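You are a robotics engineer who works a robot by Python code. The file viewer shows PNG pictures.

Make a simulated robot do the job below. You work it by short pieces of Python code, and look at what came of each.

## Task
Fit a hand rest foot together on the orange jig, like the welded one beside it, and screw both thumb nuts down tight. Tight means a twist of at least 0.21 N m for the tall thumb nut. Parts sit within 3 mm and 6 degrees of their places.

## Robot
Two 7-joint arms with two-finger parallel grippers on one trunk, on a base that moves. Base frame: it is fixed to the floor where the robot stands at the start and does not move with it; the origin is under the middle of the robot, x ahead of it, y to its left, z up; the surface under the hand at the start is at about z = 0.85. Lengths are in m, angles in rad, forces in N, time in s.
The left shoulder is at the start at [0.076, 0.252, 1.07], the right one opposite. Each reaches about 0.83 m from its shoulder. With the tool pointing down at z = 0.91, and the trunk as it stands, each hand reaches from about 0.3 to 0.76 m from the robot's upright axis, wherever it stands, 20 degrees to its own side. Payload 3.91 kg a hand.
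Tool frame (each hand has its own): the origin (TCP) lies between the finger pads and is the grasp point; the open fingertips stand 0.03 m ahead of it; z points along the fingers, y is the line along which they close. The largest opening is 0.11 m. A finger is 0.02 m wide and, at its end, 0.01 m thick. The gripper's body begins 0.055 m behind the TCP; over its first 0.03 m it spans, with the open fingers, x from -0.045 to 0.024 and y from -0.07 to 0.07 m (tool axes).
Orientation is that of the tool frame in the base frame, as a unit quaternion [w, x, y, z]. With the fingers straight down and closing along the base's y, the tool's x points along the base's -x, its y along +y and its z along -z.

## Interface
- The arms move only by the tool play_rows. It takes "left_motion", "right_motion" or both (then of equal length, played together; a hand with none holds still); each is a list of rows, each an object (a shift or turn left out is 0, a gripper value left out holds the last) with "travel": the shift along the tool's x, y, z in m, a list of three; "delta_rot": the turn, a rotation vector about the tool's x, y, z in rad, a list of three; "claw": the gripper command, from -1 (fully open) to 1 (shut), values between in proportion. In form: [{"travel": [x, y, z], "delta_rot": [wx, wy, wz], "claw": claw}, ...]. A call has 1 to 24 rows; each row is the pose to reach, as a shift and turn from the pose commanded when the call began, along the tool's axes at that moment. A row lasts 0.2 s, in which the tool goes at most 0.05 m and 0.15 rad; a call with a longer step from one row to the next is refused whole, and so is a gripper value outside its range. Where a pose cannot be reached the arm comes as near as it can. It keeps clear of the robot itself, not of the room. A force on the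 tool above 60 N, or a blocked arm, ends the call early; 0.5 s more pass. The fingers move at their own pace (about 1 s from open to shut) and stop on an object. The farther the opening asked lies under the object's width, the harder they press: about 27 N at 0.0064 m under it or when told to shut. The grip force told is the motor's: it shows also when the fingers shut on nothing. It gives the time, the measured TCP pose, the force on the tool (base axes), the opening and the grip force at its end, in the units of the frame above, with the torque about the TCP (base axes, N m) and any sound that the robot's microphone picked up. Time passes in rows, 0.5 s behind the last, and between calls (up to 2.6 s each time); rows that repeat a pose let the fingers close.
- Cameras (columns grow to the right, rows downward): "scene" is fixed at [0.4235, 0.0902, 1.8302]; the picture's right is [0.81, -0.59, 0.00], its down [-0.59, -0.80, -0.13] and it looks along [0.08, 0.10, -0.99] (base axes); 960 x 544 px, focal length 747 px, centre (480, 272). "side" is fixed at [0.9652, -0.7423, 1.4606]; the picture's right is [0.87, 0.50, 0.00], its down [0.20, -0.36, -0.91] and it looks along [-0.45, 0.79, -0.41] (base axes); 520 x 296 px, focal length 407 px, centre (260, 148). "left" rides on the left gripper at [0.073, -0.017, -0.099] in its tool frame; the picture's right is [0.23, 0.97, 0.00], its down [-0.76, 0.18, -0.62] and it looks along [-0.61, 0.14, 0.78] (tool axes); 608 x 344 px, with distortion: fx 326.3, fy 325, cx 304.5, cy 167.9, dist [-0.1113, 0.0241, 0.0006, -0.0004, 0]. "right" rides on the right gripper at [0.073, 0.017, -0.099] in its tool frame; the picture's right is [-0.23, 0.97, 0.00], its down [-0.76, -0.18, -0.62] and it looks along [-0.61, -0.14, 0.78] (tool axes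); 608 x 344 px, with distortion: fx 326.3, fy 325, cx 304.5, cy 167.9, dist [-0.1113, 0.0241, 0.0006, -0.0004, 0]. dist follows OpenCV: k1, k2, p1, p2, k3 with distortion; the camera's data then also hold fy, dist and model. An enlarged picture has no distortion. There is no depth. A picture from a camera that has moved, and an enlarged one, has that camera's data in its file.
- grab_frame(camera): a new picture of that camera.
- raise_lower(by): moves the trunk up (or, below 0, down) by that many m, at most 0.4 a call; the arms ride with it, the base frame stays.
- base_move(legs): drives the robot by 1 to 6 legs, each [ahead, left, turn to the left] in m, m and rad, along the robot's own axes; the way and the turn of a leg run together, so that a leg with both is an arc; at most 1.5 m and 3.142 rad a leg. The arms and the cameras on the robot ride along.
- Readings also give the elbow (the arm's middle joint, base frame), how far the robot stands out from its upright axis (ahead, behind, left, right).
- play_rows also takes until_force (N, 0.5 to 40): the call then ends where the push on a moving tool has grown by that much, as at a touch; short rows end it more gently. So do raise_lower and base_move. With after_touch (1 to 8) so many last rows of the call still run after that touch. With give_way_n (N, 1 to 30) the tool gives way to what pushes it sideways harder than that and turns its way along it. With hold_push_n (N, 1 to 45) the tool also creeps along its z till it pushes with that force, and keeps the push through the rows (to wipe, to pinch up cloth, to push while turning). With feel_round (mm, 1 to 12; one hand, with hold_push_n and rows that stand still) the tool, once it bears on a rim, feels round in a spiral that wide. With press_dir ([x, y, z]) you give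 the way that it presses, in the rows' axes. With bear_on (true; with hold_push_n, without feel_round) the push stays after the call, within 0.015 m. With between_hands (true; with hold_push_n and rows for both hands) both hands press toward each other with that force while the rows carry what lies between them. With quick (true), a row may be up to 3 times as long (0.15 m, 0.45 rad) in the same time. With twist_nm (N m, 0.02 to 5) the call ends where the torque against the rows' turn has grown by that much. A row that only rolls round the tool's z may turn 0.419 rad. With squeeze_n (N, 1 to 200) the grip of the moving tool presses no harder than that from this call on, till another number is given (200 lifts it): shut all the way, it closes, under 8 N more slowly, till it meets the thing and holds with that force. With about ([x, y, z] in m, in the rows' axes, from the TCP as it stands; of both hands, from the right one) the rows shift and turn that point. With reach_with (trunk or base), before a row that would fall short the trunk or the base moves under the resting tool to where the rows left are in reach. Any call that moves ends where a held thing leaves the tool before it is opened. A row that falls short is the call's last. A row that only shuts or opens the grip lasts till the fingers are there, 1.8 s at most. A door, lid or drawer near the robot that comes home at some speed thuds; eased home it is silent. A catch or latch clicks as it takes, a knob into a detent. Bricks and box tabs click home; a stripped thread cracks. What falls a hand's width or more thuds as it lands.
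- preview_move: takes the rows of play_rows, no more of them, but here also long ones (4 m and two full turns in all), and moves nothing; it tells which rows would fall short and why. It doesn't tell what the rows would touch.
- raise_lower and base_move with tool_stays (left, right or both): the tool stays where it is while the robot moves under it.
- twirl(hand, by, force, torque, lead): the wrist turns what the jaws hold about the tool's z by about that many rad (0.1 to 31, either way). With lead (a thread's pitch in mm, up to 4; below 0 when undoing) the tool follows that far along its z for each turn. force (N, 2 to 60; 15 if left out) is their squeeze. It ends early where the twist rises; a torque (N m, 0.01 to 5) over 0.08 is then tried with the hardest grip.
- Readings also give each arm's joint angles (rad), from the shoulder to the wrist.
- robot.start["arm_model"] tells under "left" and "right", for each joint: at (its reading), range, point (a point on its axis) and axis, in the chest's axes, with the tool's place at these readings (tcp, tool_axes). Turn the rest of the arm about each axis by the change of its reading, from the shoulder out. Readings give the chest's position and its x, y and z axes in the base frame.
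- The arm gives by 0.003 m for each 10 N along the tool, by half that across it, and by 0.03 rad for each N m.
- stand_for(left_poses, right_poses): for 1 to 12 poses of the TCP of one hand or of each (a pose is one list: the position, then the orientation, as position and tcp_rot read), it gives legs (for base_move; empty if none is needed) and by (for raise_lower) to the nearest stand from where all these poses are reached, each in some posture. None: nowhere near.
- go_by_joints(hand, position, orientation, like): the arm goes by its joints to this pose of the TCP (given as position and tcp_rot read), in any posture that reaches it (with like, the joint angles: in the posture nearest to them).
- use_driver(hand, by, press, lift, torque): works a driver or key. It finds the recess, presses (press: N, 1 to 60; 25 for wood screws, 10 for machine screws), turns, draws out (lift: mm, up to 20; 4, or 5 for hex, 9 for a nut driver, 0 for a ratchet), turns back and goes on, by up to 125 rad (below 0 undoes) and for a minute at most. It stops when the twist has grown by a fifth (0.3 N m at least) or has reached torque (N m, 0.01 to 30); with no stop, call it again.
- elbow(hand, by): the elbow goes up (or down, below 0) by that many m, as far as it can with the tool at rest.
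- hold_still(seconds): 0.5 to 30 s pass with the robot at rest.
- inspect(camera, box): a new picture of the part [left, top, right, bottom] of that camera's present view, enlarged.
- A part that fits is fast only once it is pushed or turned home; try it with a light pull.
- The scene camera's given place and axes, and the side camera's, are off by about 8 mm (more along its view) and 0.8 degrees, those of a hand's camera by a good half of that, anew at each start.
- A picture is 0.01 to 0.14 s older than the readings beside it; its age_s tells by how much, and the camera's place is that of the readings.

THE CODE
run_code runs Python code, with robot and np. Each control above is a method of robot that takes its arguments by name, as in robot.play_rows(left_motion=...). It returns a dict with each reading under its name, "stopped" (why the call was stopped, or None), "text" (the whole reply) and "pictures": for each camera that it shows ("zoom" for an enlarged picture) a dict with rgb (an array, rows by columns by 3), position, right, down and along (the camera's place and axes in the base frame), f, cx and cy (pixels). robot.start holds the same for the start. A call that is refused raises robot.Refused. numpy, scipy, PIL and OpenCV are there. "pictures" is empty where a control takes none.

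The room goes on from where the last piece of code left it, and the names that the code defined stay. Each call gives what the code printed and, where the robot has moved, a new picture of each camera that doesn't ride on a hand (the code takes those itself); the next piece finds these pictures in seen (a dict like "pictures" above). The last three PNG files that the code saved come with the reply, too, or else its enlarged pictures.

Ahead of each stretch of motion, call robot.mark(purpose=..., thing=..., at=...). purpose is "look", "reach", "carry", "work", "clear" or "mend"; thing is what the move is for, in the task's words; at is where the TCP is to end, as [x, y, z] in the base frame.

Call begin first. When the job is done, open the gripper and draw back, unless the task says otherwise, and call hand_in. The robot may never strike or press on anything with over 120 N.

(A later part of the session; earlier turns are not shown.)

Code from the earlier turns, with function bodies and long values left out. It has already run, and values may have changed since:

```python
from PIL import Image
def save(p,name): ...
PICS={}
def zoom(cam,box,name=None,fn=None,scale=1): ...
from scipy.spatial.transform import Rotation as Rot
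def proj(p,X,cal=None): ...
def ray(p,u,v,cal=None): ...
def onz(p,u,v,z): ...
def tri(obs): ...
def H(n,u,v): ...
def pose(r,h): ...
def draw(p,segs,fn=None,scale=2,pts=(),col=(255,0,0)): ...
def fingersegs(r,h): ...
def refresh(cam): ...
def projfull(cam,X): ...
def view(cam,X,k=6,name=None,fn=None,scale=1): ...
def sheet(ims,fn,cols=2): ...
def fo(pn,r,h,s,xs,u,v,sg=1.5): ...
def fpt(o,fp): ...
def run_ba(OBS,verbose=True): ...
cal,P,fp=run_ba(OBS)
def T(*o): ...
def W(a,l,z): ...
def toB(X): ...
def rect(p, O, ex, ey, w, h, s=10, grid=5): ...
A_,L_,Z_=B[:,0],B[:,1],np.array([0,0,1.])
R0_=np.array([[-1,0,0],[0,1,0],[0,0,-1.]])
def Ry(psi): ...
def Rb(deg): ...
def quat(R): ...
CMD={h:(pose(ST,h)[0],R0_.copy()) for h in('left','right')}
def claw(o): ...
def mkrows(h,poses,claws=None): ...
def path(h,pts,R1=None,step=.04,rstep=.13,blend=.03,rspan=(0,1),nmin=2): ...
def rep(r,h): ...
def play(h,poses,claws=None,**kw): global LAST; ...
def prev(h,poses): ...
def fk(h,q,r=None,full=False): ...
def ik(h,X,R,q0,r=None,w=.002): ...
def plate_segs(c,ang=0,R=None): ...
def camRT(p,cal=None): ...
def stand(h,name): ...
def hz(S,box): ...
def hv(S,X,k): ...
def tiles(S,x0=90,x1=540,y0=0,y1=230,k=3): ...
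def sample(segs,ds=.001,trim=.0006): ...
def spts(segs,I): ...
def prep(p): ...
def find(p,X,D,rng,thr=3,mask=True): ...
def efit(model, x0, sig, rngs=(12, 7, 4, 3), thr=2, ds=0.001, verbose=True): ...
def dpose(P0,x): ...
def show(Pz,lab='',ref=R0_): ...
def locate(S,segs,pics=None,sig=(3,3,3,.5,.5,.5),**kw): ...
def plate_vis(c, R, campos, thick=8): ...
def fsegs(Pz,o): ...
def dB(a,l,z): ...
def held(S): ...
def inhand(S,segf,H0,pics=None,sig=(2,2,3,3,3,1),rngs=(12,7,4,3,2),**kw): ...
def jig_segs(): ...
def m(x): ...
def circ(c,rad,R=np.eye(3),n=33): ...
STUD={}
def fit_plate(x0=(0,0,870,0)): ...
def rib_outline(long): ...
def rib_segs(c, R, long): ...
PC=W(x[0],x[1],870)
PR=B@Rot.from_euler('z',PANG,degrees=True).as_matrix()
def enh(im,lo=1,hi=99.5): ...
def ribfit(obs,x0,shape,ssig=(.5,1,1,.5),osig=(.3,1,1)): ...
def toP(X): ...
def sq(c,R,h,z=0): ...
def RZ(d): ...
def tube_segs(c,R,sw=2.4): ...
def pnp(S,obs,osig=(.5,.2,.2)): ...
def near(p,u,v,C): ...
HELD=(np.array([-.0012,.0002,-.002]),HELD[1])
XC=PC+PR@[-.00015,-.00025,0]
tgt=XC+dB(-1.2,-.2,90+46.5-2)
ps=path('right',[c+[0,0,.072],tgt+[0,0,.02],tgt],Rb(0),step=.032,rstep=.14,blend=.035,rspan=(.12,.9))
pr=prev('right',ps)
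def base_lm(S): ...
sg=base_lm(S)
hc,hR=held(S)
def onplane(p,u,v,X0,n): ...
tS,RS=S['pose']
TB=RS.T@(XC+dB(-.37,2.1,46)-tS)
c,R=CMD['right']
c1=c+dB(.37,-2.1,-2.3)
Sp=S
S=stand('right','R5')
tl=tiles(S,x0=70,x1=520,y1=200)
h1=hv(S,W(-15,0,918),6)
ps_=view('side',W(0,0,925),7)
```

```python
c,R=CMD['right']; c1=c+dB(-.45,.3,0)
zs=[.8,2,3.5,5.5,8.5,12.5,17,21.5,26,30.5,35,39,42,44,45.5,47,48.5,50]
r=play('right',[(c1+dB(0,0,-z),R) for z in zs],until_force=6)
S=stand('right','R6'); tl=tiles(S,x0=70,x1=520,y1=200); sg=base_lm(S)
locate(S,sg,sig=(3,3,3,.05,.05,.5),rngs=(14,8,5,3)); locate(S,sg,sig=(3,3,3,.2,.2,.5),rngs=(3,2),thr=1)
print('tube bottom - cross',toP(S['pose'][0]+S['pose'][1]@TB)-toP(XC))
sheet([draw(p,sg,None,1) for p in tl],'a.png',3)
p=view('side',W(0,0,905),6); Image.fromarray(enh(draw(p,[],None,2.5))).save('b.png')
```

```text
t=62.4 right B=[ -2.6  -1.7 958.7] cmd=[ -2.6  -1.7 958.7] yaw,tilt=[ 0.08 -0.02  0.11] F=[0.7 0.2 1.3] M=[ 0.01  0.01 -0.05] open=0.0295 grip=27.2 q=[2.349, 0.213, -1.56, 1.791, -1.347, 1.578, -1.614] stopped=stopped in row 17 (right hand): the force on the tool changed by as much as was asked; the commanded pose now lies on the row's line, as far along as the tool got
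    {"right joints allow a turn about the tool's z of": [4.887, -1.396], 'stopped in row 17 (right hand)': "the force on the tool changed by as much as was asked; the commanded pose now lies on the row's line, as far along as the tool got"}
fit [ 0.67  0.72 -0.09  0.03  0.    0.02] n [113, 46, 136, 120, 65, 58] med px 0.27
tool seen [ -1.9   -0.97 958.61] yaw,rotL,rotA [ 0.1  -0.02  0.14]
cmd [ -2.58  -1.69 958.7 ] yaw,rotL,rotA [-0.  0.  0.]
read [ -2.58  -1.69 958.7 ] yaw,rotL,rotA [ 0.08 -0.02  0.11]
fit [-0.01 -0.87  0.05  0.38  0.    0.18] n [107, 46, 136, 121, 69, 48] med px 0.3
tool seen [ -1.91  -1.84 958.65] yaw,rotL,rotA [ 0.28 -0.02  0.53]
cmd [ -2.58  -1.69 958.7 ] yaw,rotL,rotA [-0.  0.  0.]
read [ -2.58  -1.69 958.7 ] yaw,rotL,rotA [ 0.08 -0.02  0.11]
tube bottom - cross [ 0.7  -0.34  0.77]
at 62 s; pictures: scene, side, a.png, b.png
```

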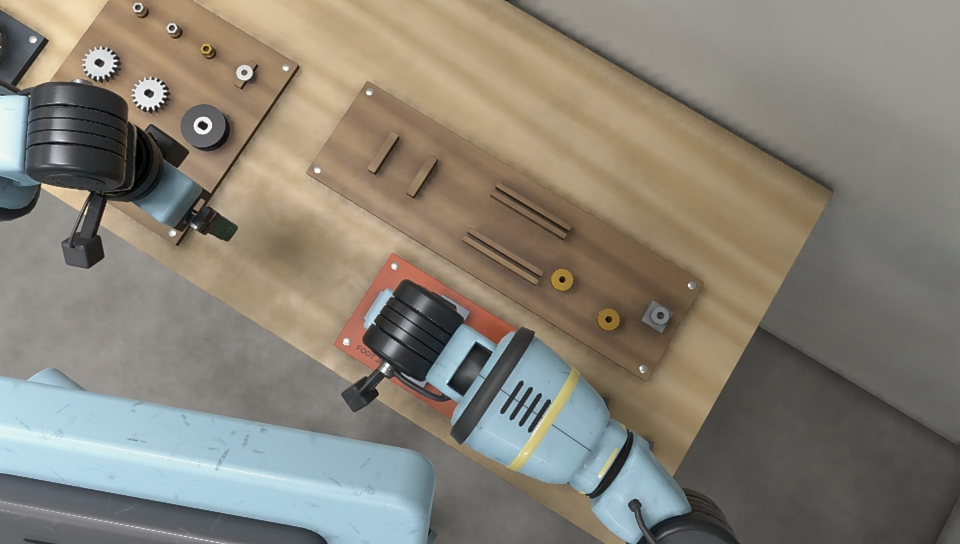

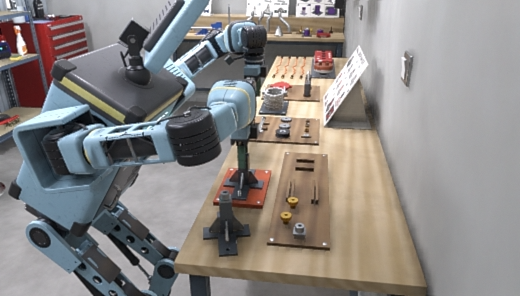

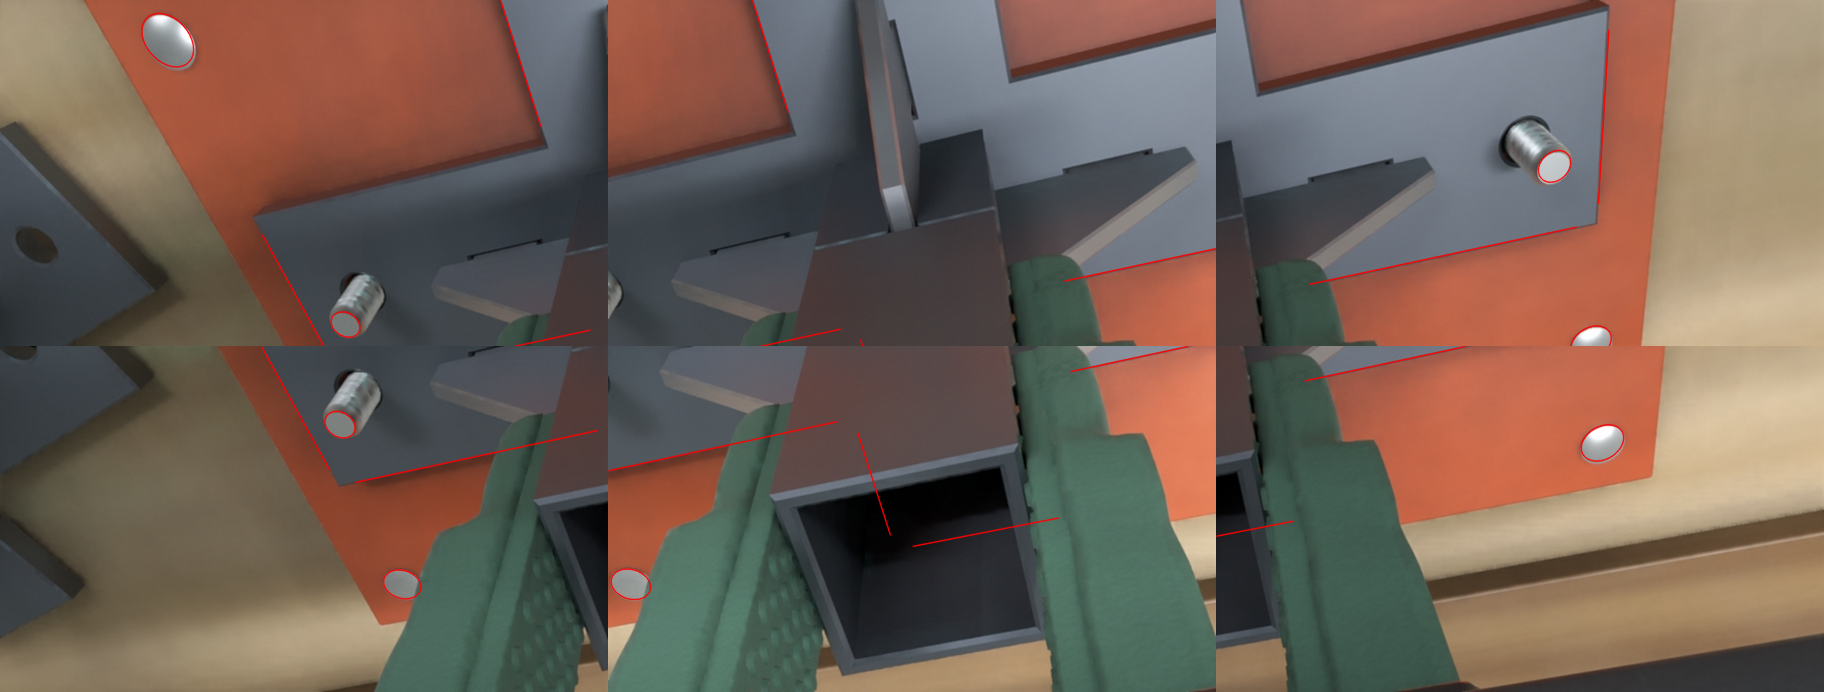

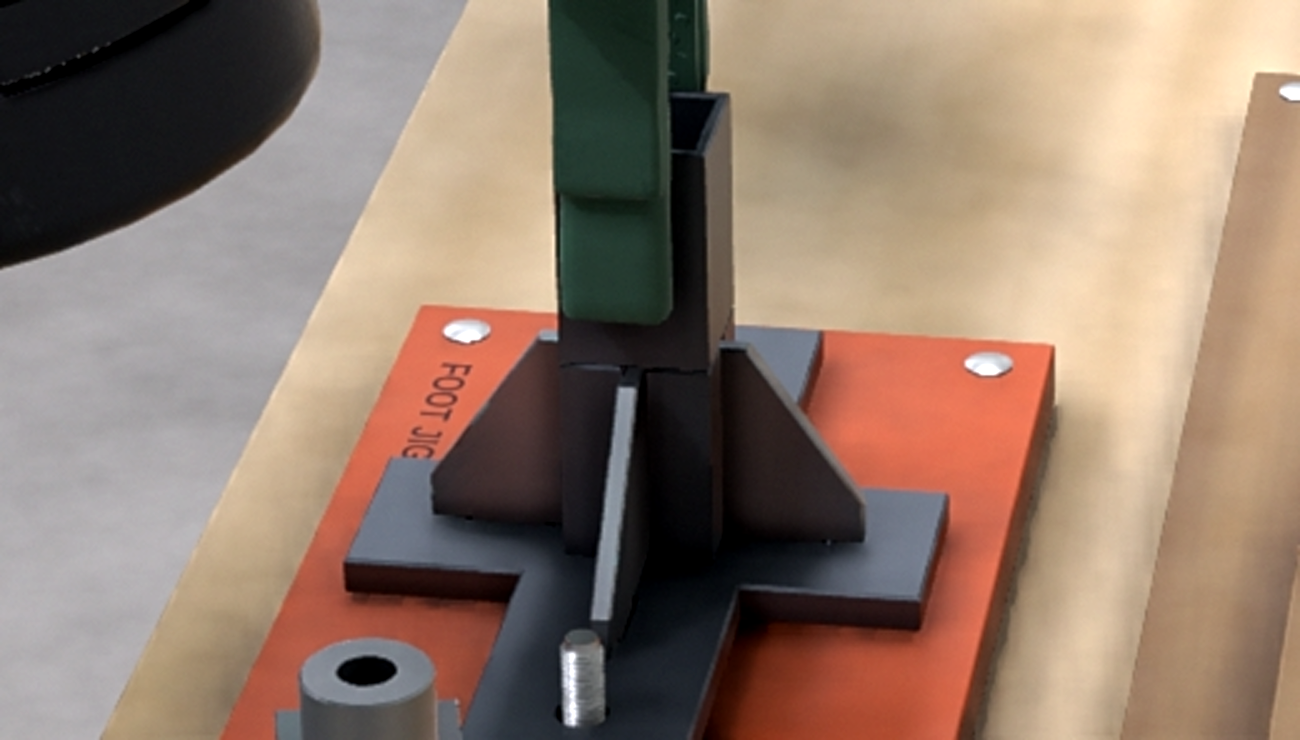

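```python
x=efit(lambda x:[(PICS['c_ca_t'],[sq(W(x[0],x[1],875.6),RZ(x[2]),x[3]),circ(W(x[0],x[1],891),4.95)])],[176.5,-227.7,0.3,14.8],[1,1,1,.5],rngs=(3,2))
CP=W(x[0],x[1],891); CA=x[2]
CMD['right']=(W(-1.9,-1.6,958.6),R); c,R=CMD['right']
robot.mark(purpose='clear',thing='slotted square tube',at=(c+[0,0,.04]).tolist())
r=play('right',[(c,R)],[claw(.044)])
gc=CP+[0,0,.0175]
robot.mark(purpose='reach',thing='cap with the round boss',at=gc.tolist())
ps=path('right',[c+[0,0,.055],gc+[0,0,.06],gc+[0,0,.018]],Rb(CA),step=.04,blend=.022)
print(len(ps)); pr=prev('right',ps); assert 'every row' in pr['text']
r=play('right',ps)
S=stand('right','R7'); tl=tiles(S,x0=70,x1=520,y1=200)
def cap_segs(c,R): return [circ(c,4.95,R),circ(c,10.6,R),sq(c,R,14.85,-15.5)]
sg=cap_segs(CP,RZ(CA))+[circ(P['nu_2'],4.35),circ(P['nu_1'],4.35),circ(P['bs_NR'],4.9),circ(P['bs_FR'],4.9)]
locate(S,sg,sig=(3,3,3,.05,.05,.2),rngs=(20,14,8,5,3,2))
sheet([draw(p,sg,None,1) for p in tl],'a.png',3)
p=view('scene',W(0,0,930),6,'c_tube2'); Image.fromarray(rect(p,PC+[0,0,.090],-L_,-A_,60,50,18)).save('b.png')
x=efit(lambda x:[(p,plate_segs(W(x[0],x[1],870),np.radians(x[2])))],[-.24,-.79,0],[2,2,2],rngs=(3,2))
x=efit(lambda x:[(p,[sq(W(x[0],x[1],960),RZ(x[2]),x[3]),sq(W(x[0],x[1],959.6),RZ(x[2]),x[4])])],[-.2,-1,0,14.8,12.7],[1,1,1,.2,.2],rngs=(4,3,2))
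TT=W(x[0],x[1],960); TTA=x[2]
```

```text
fit [ 176.49 -227.76    0.41   14.89] n [148] med px 0.24
t=62.9 right B=[ -2.6  -1.6 958.7] cmd=[ -1.9  -1.6 958.6] yaw,tilt=[ 0.08 -0.02  0.11] F=[-0.8  0.1 -0.1] M=[0.03 0.03 0.02] open=0.0439 grip=0.1 q=[2.349, 0.213, -1.56, 1.791, -1.347, 1.578, -1.614] stopped=None
    {'left_mean force': [0.09, 0.27, 0.33], 'right_mean force': [0.29, 0.13, 0.38], "right joints allow a turn about the tool's z of": [4.887, -1.396]}
13
every row is in reach
t=65.9 right B=[ 176.9 -229.   927. ] cmd=[ 176.5 -227.8  926.5] yaw,tilt=[ 0.66  0.   -0.  ] F=[-0.1 -0.4  0.3] M=[-0.    0.02  0.02] open=0.0439 grip=0.1 q=[2.234, 0.536, -1.593, 1.307, -1.489, 1.625, -2.431] stopped=None
    {"right joints allow a turn about the tool's z of": [5.411, -0.524]}
fit [ 1.41 -0.93 -1.74  0.   -0.01  0.01] n [28, 122, 46, 12, 136, 28] med px 0.26
tool seen [ 177.9  -228.69  924.76] yaw,rotL,rotA [ 0.68 -0.01  0.  ]
cmd [ 176.49 -227.76  926.5 ] yaw,rotL,rotA [ 0.41  0.   -0.  ]
read [ 176.86 -228.99  927.  ] yaw,rotL,rotA [ 0.66  0.   -0.  ]
fit [-0.25 -0.85  0.01] n [685] med px 0.72
fit [-0.17 -0.84  0.04 14.75 12.78] n [216] med px 0.21
at 66 s; pictures: scene, side, a.png, b.png
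```

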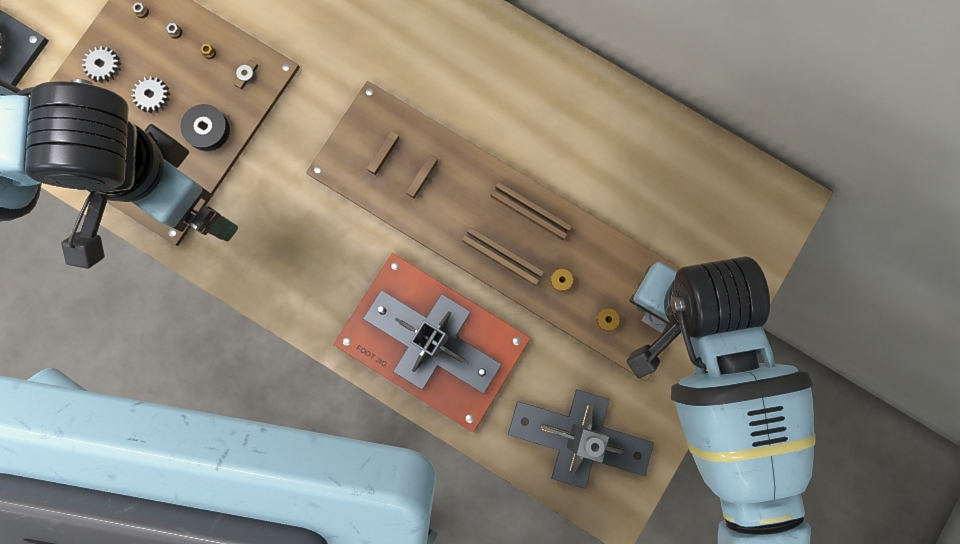

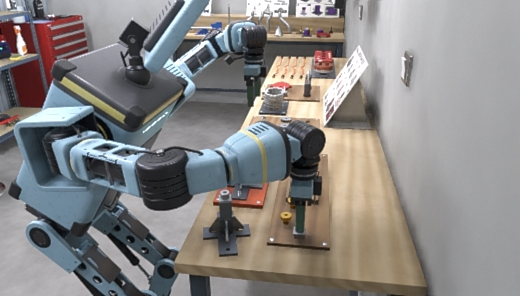

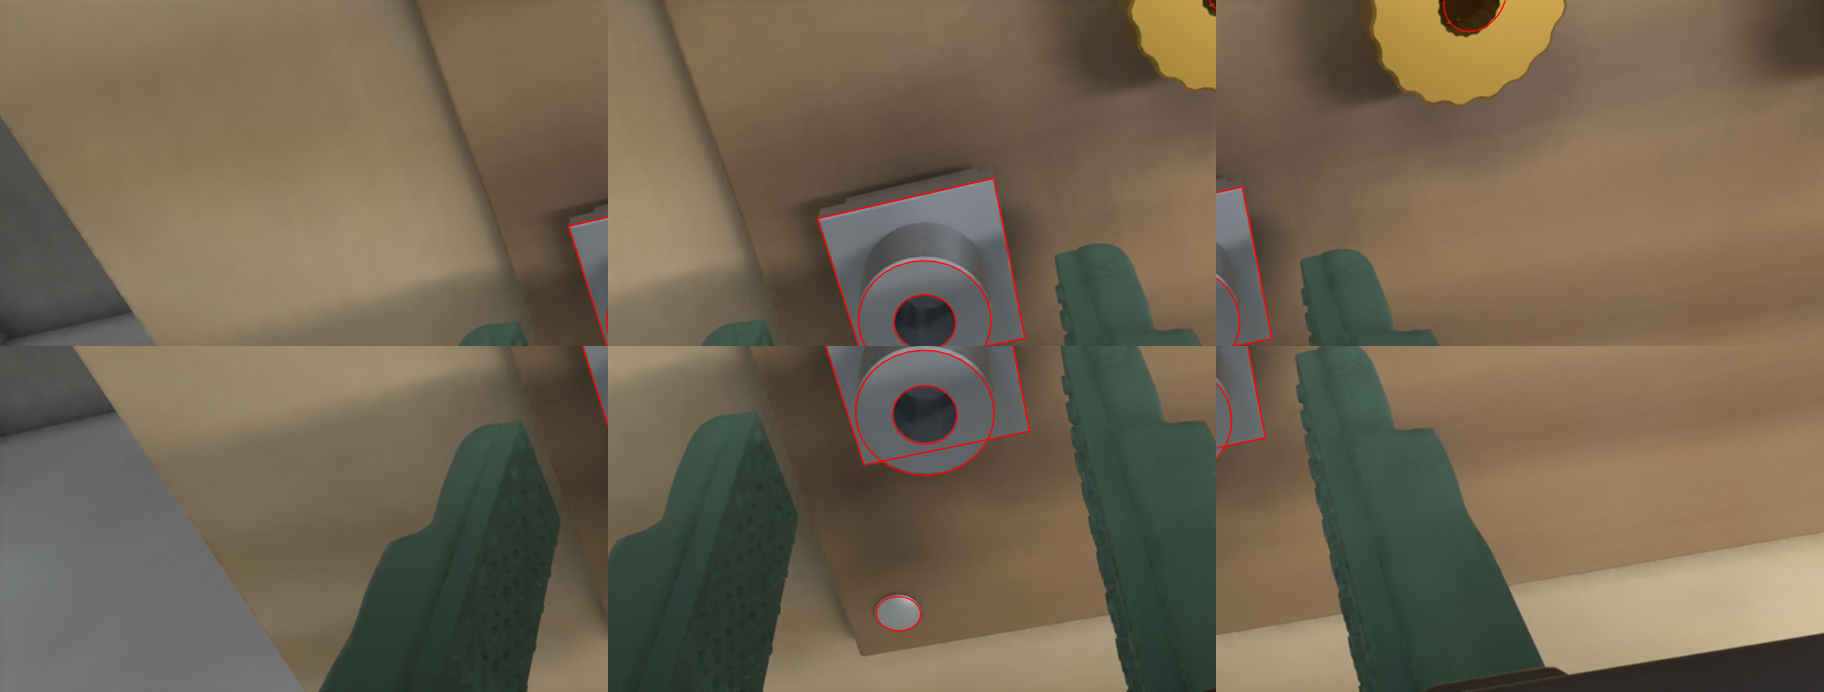

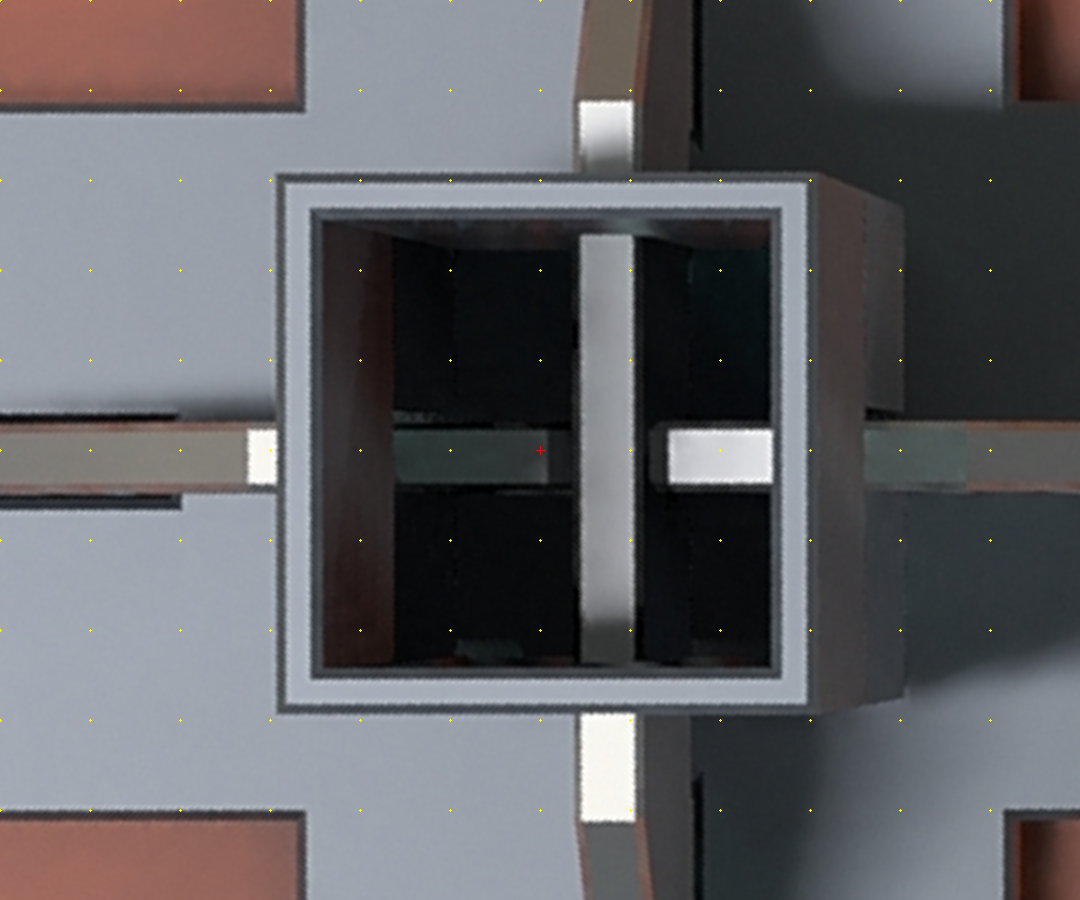

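```python
TT=PC+dB(.36,-.39,90)
CMD['right']=(W(177.5,-228.5,925.3),CMD['right'][1]); c,R=CMD['right']
r=play('right',path('right',[gc],step=.01),[claw(.036)]*9)
r=play('right',[CMD['right']],[1]); assert .019<r['right_opening']<.024 and not r['stopped']
S=stand('right','R8'); tl=tiles(S,x0=200,x1=400,y0=30,y1=144)
locate(S,cap_segs(CP,RZ(CA)),sig=(3,3,3,.05,.05,1),rngs=(14,8,5,3,2))
tS,RS=S['pose']; HELD=(RS.T@(CP-tS),RS.T@RZ(CA)); print(HELD[0])
c,R=CMD['right']; R1=RZ(0)@HELD[1].T; R1=Ry(Rot.from_matrix(R1@R0_.T).as_euler('zyx')[0])
tgt=TT+[0,0,.0325+.004]-R1@HELD[0]
robot.mark(purpose='carry',thing='cap into the top of the square tube',at=(tgt-[0,0,.016]).tolist())
ps=path('right',[c+dB(-8,10,95),tgt+dB(40,-50,18),tgt+[0,0,.016],tgt],R1,step=.035,blend=.04)
print(len(ps),[toB(p[0]).round(0).tolist() for p in ps[-7:]]); pr=prev('right',ps); assert 'every row' in pr['text']
r=play('right',ps)
S=stand('right','R9'); tl=tiles(S,x0=70,x1=520,y1=200); sg=base_lm(S)
locate(S,sg,sig=(3,3,3,.05,.05,.5),rngs=(14,8,5,3)); locate(S,sg,sig=(3,3,3,.1,.1,.5),rngs=(3,2),thr=1)
hc,hR=held(S); print('plug bottom - tube top',toP(hc-hR[:,2]*.0325)-toP(TT)); show((hc,hR),'cap',np.eye(3))
sheet([draw(p,sg+cap_segs(hc,hR),None,1) for p in tl],'a.png',3)
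ps_=view('side',W(0,0,968),8); Image.fromarray(enh(draw(ps_,[],None,2))).save('b.png')
h1=hv(S,W(-15,0,966),6); Image.fromarray(enh(draw(h1,[],None,2))).save('c.png')
```

```text
t=66.7 right B=[ 176.8 -228.   910.7] cmd=[ 176.5 -227.8  908.5] yaw,tilt=[ 0.66  0.   -0.  ] F=[-0.1 -0.5  0.6] M=[ 0.   -0.02  0.  ] open=0.0354 grip=0.0 q=[2.206, 0.539, -1.6, 1.318, -1.506, 1.599, -2.424] stopped=None
    {"right joints allow a turn about the tool's z of": [5.411, -0.524]}
t=67.3 right B=[ 176.8 -228.   910.7] cmd=[ 176.5 -227.8  908.5] yaw,tilt=[ 0.66  0.   -0.  ] F=[-0.1  0.3  0.1] M=[0.05 0.   0.  ] open=0.0216 grip=27.0 q=[2.206, 0.539, -1.6, 1.318, -1.506, 1.599, -2.424] stopped=None
    {'left_mean force': [0.03, 0.12, 0.1], 'right_mean force': [-0.02, -0.23, 0.04], "right joints allow a turn about the tool's z of": [5.411, -0.524]}
fit [ 0.66 -0.31  0.24 -0.   -0.   -0.17] n [89] med px 0.24
tool seen [ 177.14 -228.07  908.74] yaw,rotL,rotA [ 0.5 -0.  -0. ]
cmd [ 176.49 -227.76  908.5 ] yaw,rotL,rotA [ 0.41  0.   -0.  ]
read [ 176.82 -228.01  910.7 ] yaw,rotL,rotA [ 0.66  0.   -0.  ]
[0.0007 0.0003 0.0177]
15 [[78.0, -100.0, 1024.0], [58.0, -74.0, 1028.0], [38.0, -48.0, 1031.0], [19.0, -24.0, 1031.0], [5.0, -7.0, 1028.0], [1.0, -1.0, 1019.0], [1.0, -1.0, 1014.0]]
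every row is in reach
t=70.6 right B=[   0.6   -0.  1015.6] cmd=[   0.8   -1.5 1014.2] yaw,tilt=[ 0.08  0.02 -0.11] F=[-0.7  0.6 -2.2] M=[0.   0.03 0.02] open=0.0216 grip=26.6 q=[2.426, 0.199, -1.482, 1.721, -1.26, 1.67, -1.644] stopped=None
    {"right joints allow a turn about the tool's z of": [4.887, -1.396]}
fit [-0.73  1.83  1.67  0.01  0.01 -0.02] n [133, 145, 152, 64, 50, 9] med px 0.24
tool seen [   0.05    0.34 1015.91] yaw,rotL,rotA [ 0.06  0.03 -0.1 ]
cmd [   0.78   -1.49 1014.24] yaw,rotL,rotA [ 0.09  0.   -0.  ]
read [   0.56   -0.03 1015.6 ] yaw,rotL,rotA [ 0.08  0.02 -0.11]
fit [ 0.05 -0.07  0.03  0.03  0.02  0.  ] n [126, 145, 128, 67, 50, 3] med px 0.24
tool seen [   0.09    0.27 1015.94] yaw,rotL,rotA [ 0.07  0.04 -0.07]
cmd [   0.78   -1.49 1014.24] yaw,rotL,rotA [ 0.09  0.   -0.  ]
read [   0.56   -0.03 1015.6 ] yaw,rotL,rotA [ 0.08  0.02 -0.11]
plug bottom - tube top [-0.73  1.7   5.69]
cap [ -0.58   0.56 998.19] yaw,rotL,rotA [-0.03  0.05 -0.07]
at 71 s; pictures: scene, side, a.png, b.png, c.png
```

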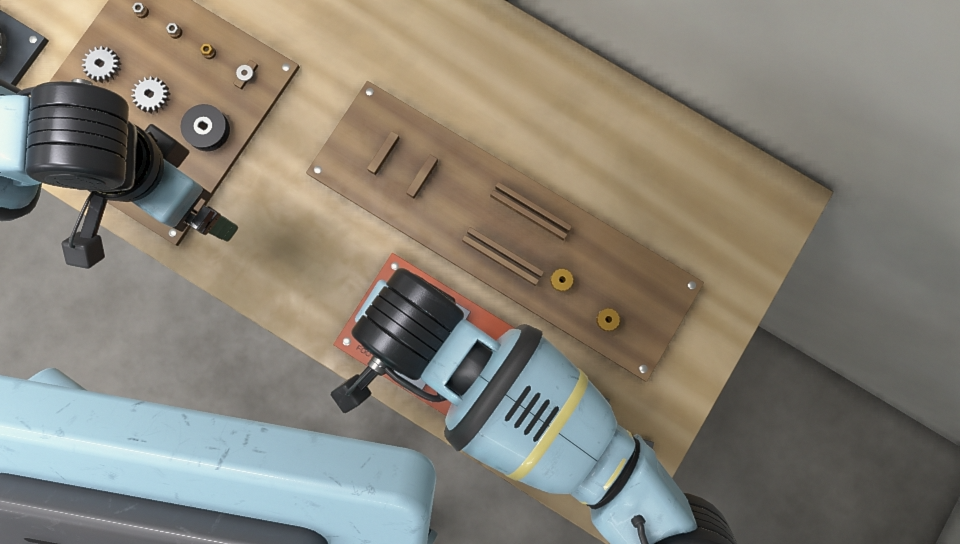

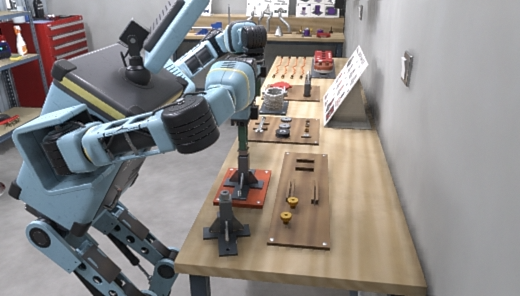

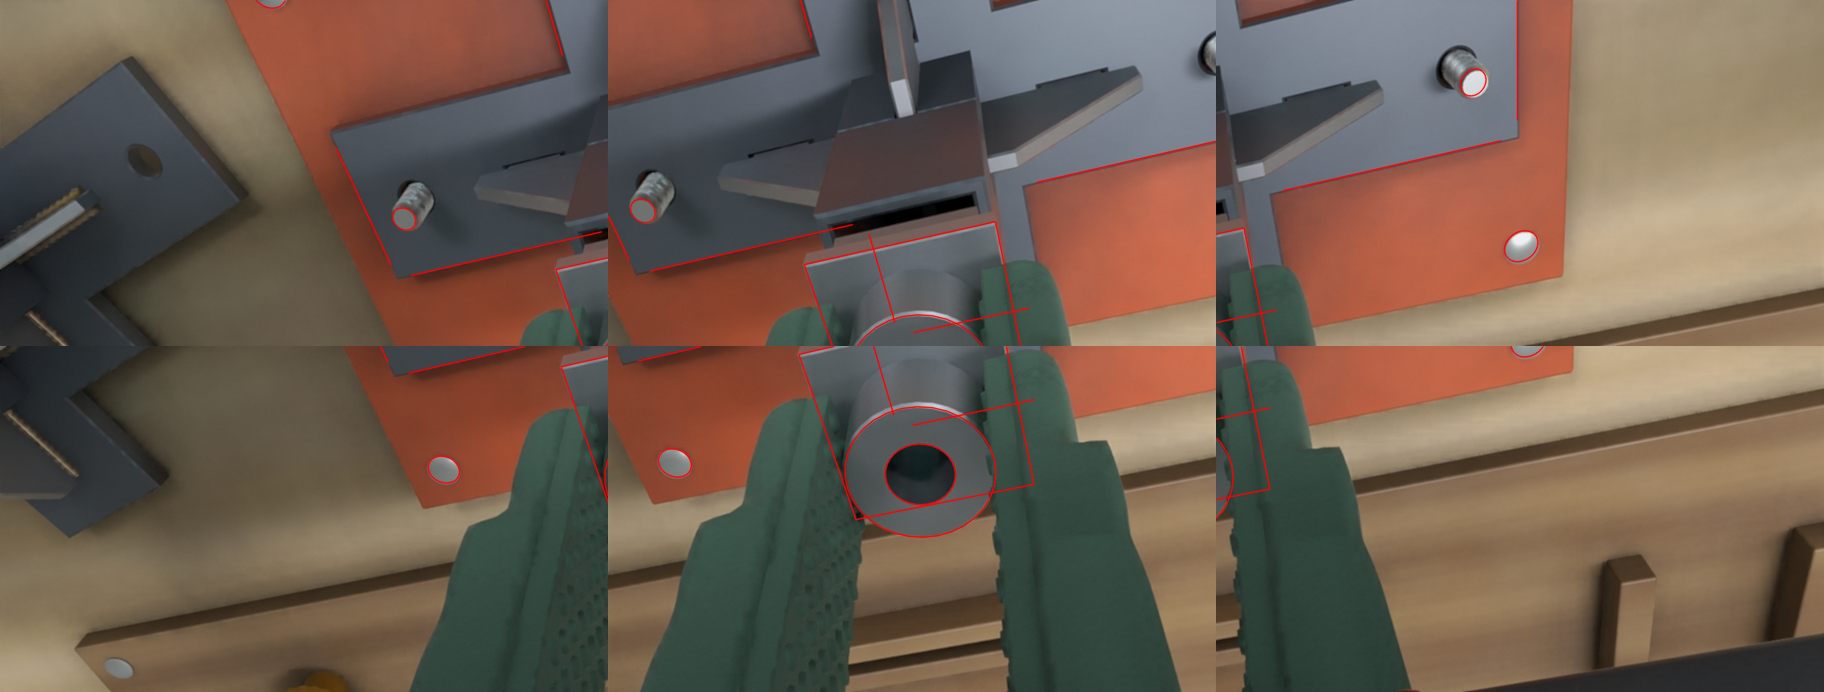

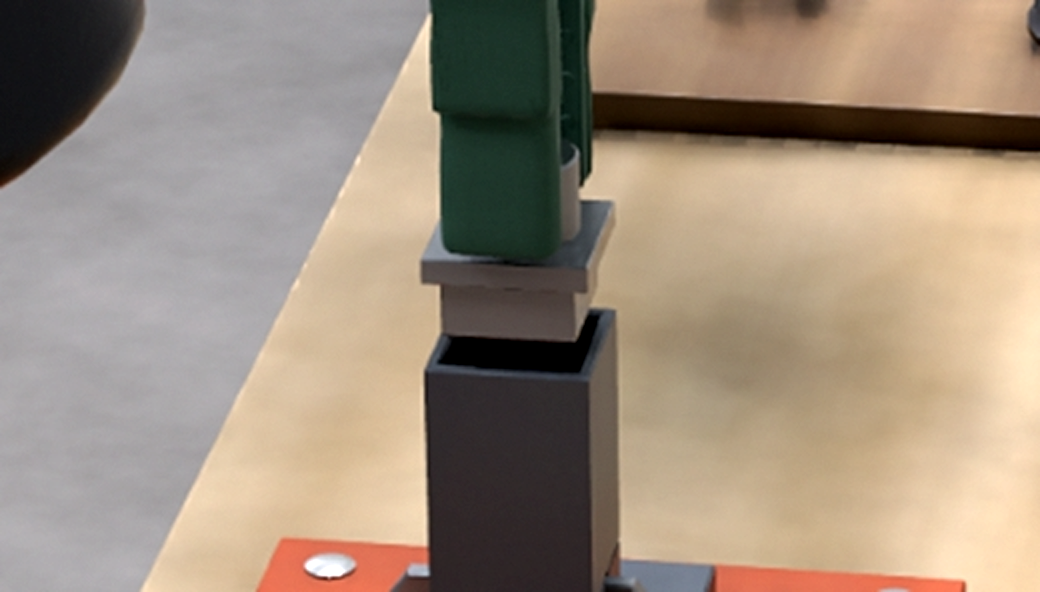

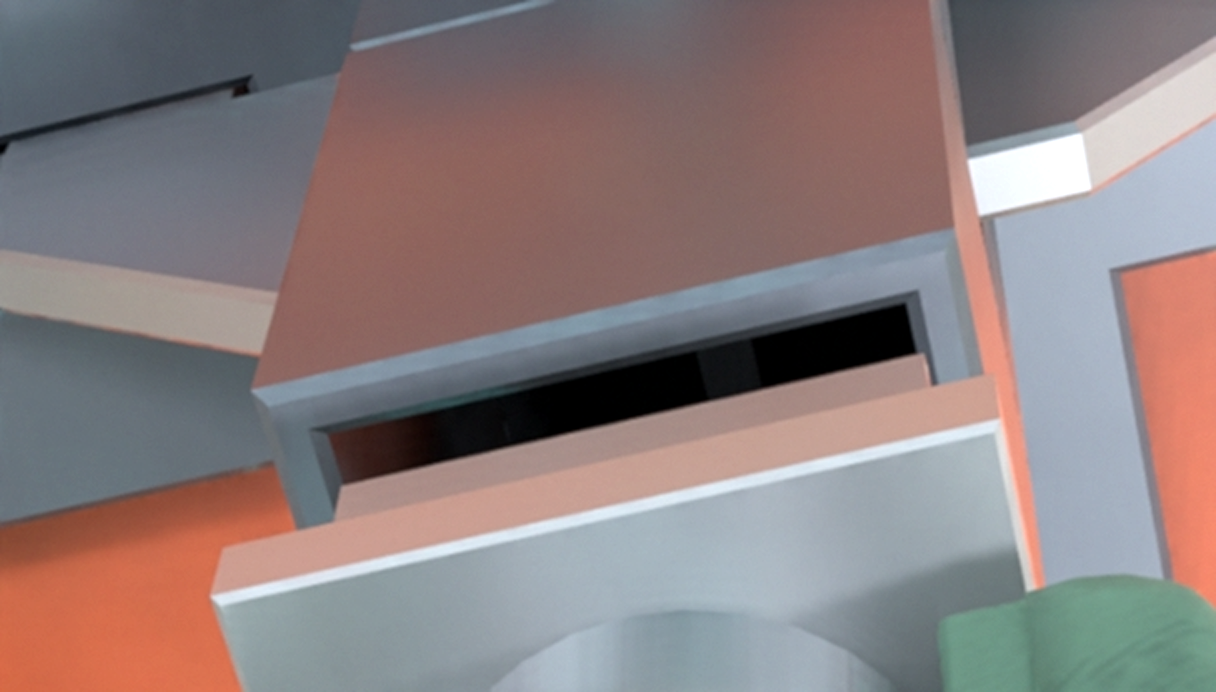

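```python
print('tube inner rim',[toP(onz(h1,u/2,v/2,.960)) for u,v in((311,429),(917,292))])
for z in(.9657,.9667): print('plug',[toP(onz(h1,u/2,v/2,z)) for u,v in((342,485),(922,353))])
print('side tube',[toP(onplane(ps_,u/2,v/2,PC-L_*.0153,L_)) for u,v in((426,372),(588,378))])
print('side plug',[toP(onplane(ps_,u/2,v/2,PC-L_*.0108,L_)) for u,v in((442,335),(575,340))])
tS,RS=S['pose']; TB=RS.T@(hc-hR[:,2]*.0325-tS)
c,R=CMD['right']; c1=c+dB(.35,-1.4,-4.3)
r=play('right',[(c+(c1-c)*.6,R),(c1,R)])
Sp=S; S=stand('right','R10'); S['pose']=(Sp['pose'][0]+c1-c,Sp['pose'][1]); tl=tiles(S,x0=70,x1=520,y1=200)
locate(S,sg,sig=(3,3,3,.1,.1,.5),rngs=(6,3,2),thr=1)
print('plug bottom - tube',toP(S['pose'][0]+S['pose'][1]@TB)-toP(TT))
ps_=view('side',W(0,0,968),8); Image.fromarray(enh(draw(ps_,[],None,2))).save('b.png')
h1=hv(S,W(-15,0,966),6); Image.fromarray(enh(draw(h1,[],None,2))).save('c.png')
```

```text
tube inner rim [array([-12.26, -13.  ,  90.  ]), array([-12.15,  13.15,  90.  ])]
plug [array([-11.75, -11.26,  95.7 ]), array([-11.74,  13.1 ,  95.7 ])]
plug [array([-12.13, -11.05,  96.7 ]), array([-12.12,  13.15,  96.7 ])]
side tube [array([-14.  , -15.3 ,  90.21]), array([ 15.38, -15.3 ,  90.93])]
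side plug [array([-11.81, -10.8 ,  95.56]), array([ 12.35, -10.8 ,  96.12])]
t=71.3 right B=[  -0.1   -1.7 1011.3] cmd=[   1.1   -2.9 1009.9] yaw,tilt=[ 0.08  0.02 -0.11] F=[-0.5  0.4 -0.8] M=[ 0.04  0.01 -0.03] open=0.0216 grip=27.2 q=[2.429, 0.206, -1.504, 1.731, -1.257, 1.649, -1.648] stopped=None
    {"right joints allow a turn about the tool's z of": [4.887, -1.396]}
fit [-0.4  -0.4  -0.23  0.02  0.01  0.01] n [132, 146, 129, 75, 57, 5] med px 0.22
tool seen [   0.04   -1.53 1011.41] yaw,rotL,rotA [ 0.08  0.06 -0.04]
cmd [   1.13   -2.89 1009.94] yaw,rotL,rotA [ 0.09  0.   -0.  ]
read [  -0.11   -1.7  1011.3 ] yaw,rotL,rotA [ 0.08  0.02 -0.11]
plug bottom - tube [-0.79 -0.08  1.17]
at 71 s; pictures: scene, side, b.png, c.png
```

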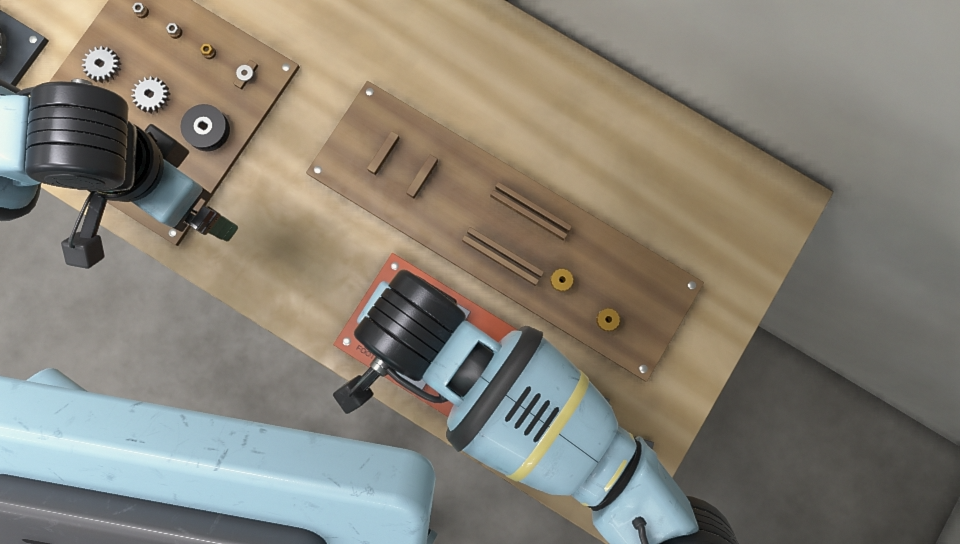

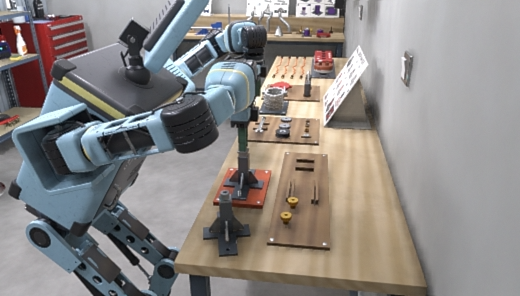

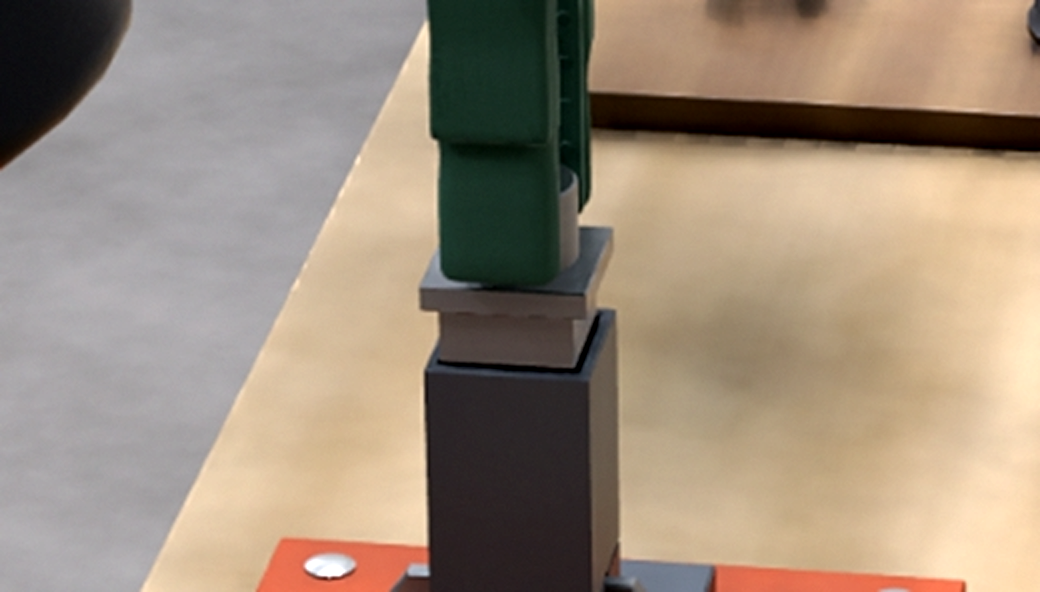

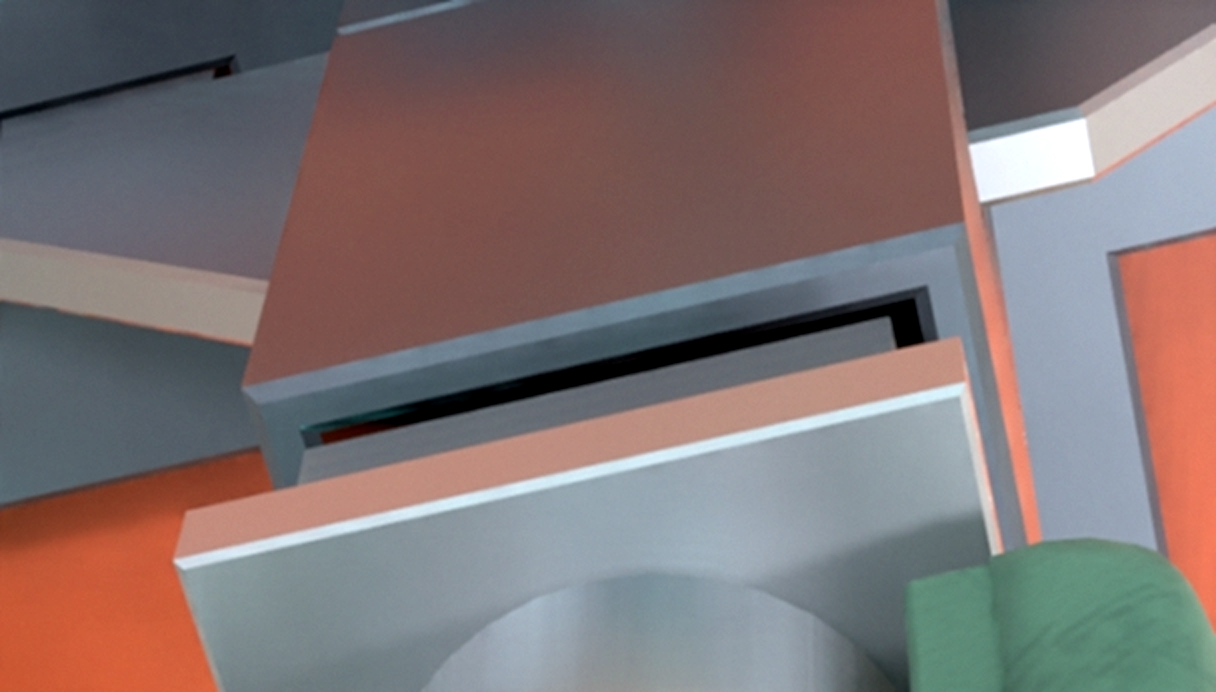

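```python
a=np.array([toP(onz(h1,u/2,v/2,.960)) for u,v in((299,428),(928,285))]); b=np.array([toP(onz(h1,u/2,v/2,.9613)) for u,v in((305,449),(888,316))])
print(a,b); dl=a[:,1].mean()-b[:,1].mean(); da=(a[:,0].mean()+13.07)-(b[:,0].mean()+12.17); print(da,dl)
assert abs(dl)<1.3 and abs(da)<1
c,R=CMD['right']; c1=c+dB(da,dl*.9,0)
zs=[0.1,.6,1.5,3,5,7.5,10,12,13.5,15,16.5,18,19]
r=play('right',[(c1+dB(0,0,-z),R) for z in zs],until_force=8)
ps_=view('side',W(0,0,968),8); Image.fromarray(enh(draw(ps_,[],None,2))).save('b.png')
S=stand('right','R11'); tl=tiles(S,x0=70,x1=520,y1=200)
locate(S,sg,sig=(3,3,3,.05,.05,.5),rngs=(12,6,3,2))
h1=hv(S,W(-15,0,966),5); Image.fromarray(enh(draw(h1,[],None,2))).save('c.png')
```

```text
[[-12.28 -13.28  90.  ]
 [-12.25  13.12  90.  ]] [[-11.85 -13.03  91.3 ]
 [-11.86  11.36  91.3 ]]
0.4900000000000002 0.7549999999999999
t=74.3 right B=[  0.3  -1.8 999.4] cmd=[  0.3  -1.8 999.4] yaw,tilt=[ 0.08 -0.09 -0.13] F=[ 0.2 -0.7  1.4] M=[ 0.01 -0.03 -0.03] open=0.0216 grip=26.9 q=[2.41, 0.206, -1.513, 1.744, -1.279, 1.635, -1.641] stopped=stopped in row 12 (right hand): the force on the tool changed by as much as was asked; the commanded pose now lies on the row's line, as far along as the tool got
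    {"right joints allow a turn about the tool's z of": [4.887, -1.396], 'stopped in row 12 (right hand)': "the force on the tool changed by as much as was asked; the commanded pose now lies on the row's line, as far along as the tool got"}
fit [-0.18  1.67  0.42  0.01  0.01 -0.06] n [128, 126, 131, 86, 74, 16] med px 0.23
tool seen [  0.12  -0.08 999.82] yaw,rotL,rotA [ 0.02 -0.08 -0.13]
cmd [  0.3   -1.76 999.4 ] yaw,rotL,rotA [ 0.09  0.   -0.  ]
read [  0.3   -1.76 999.4 ] yaw,rotL,rotA [ 0.08 -0.09 -0.13]
at 74 s; pictures: scene, side, b.png, c.png
```

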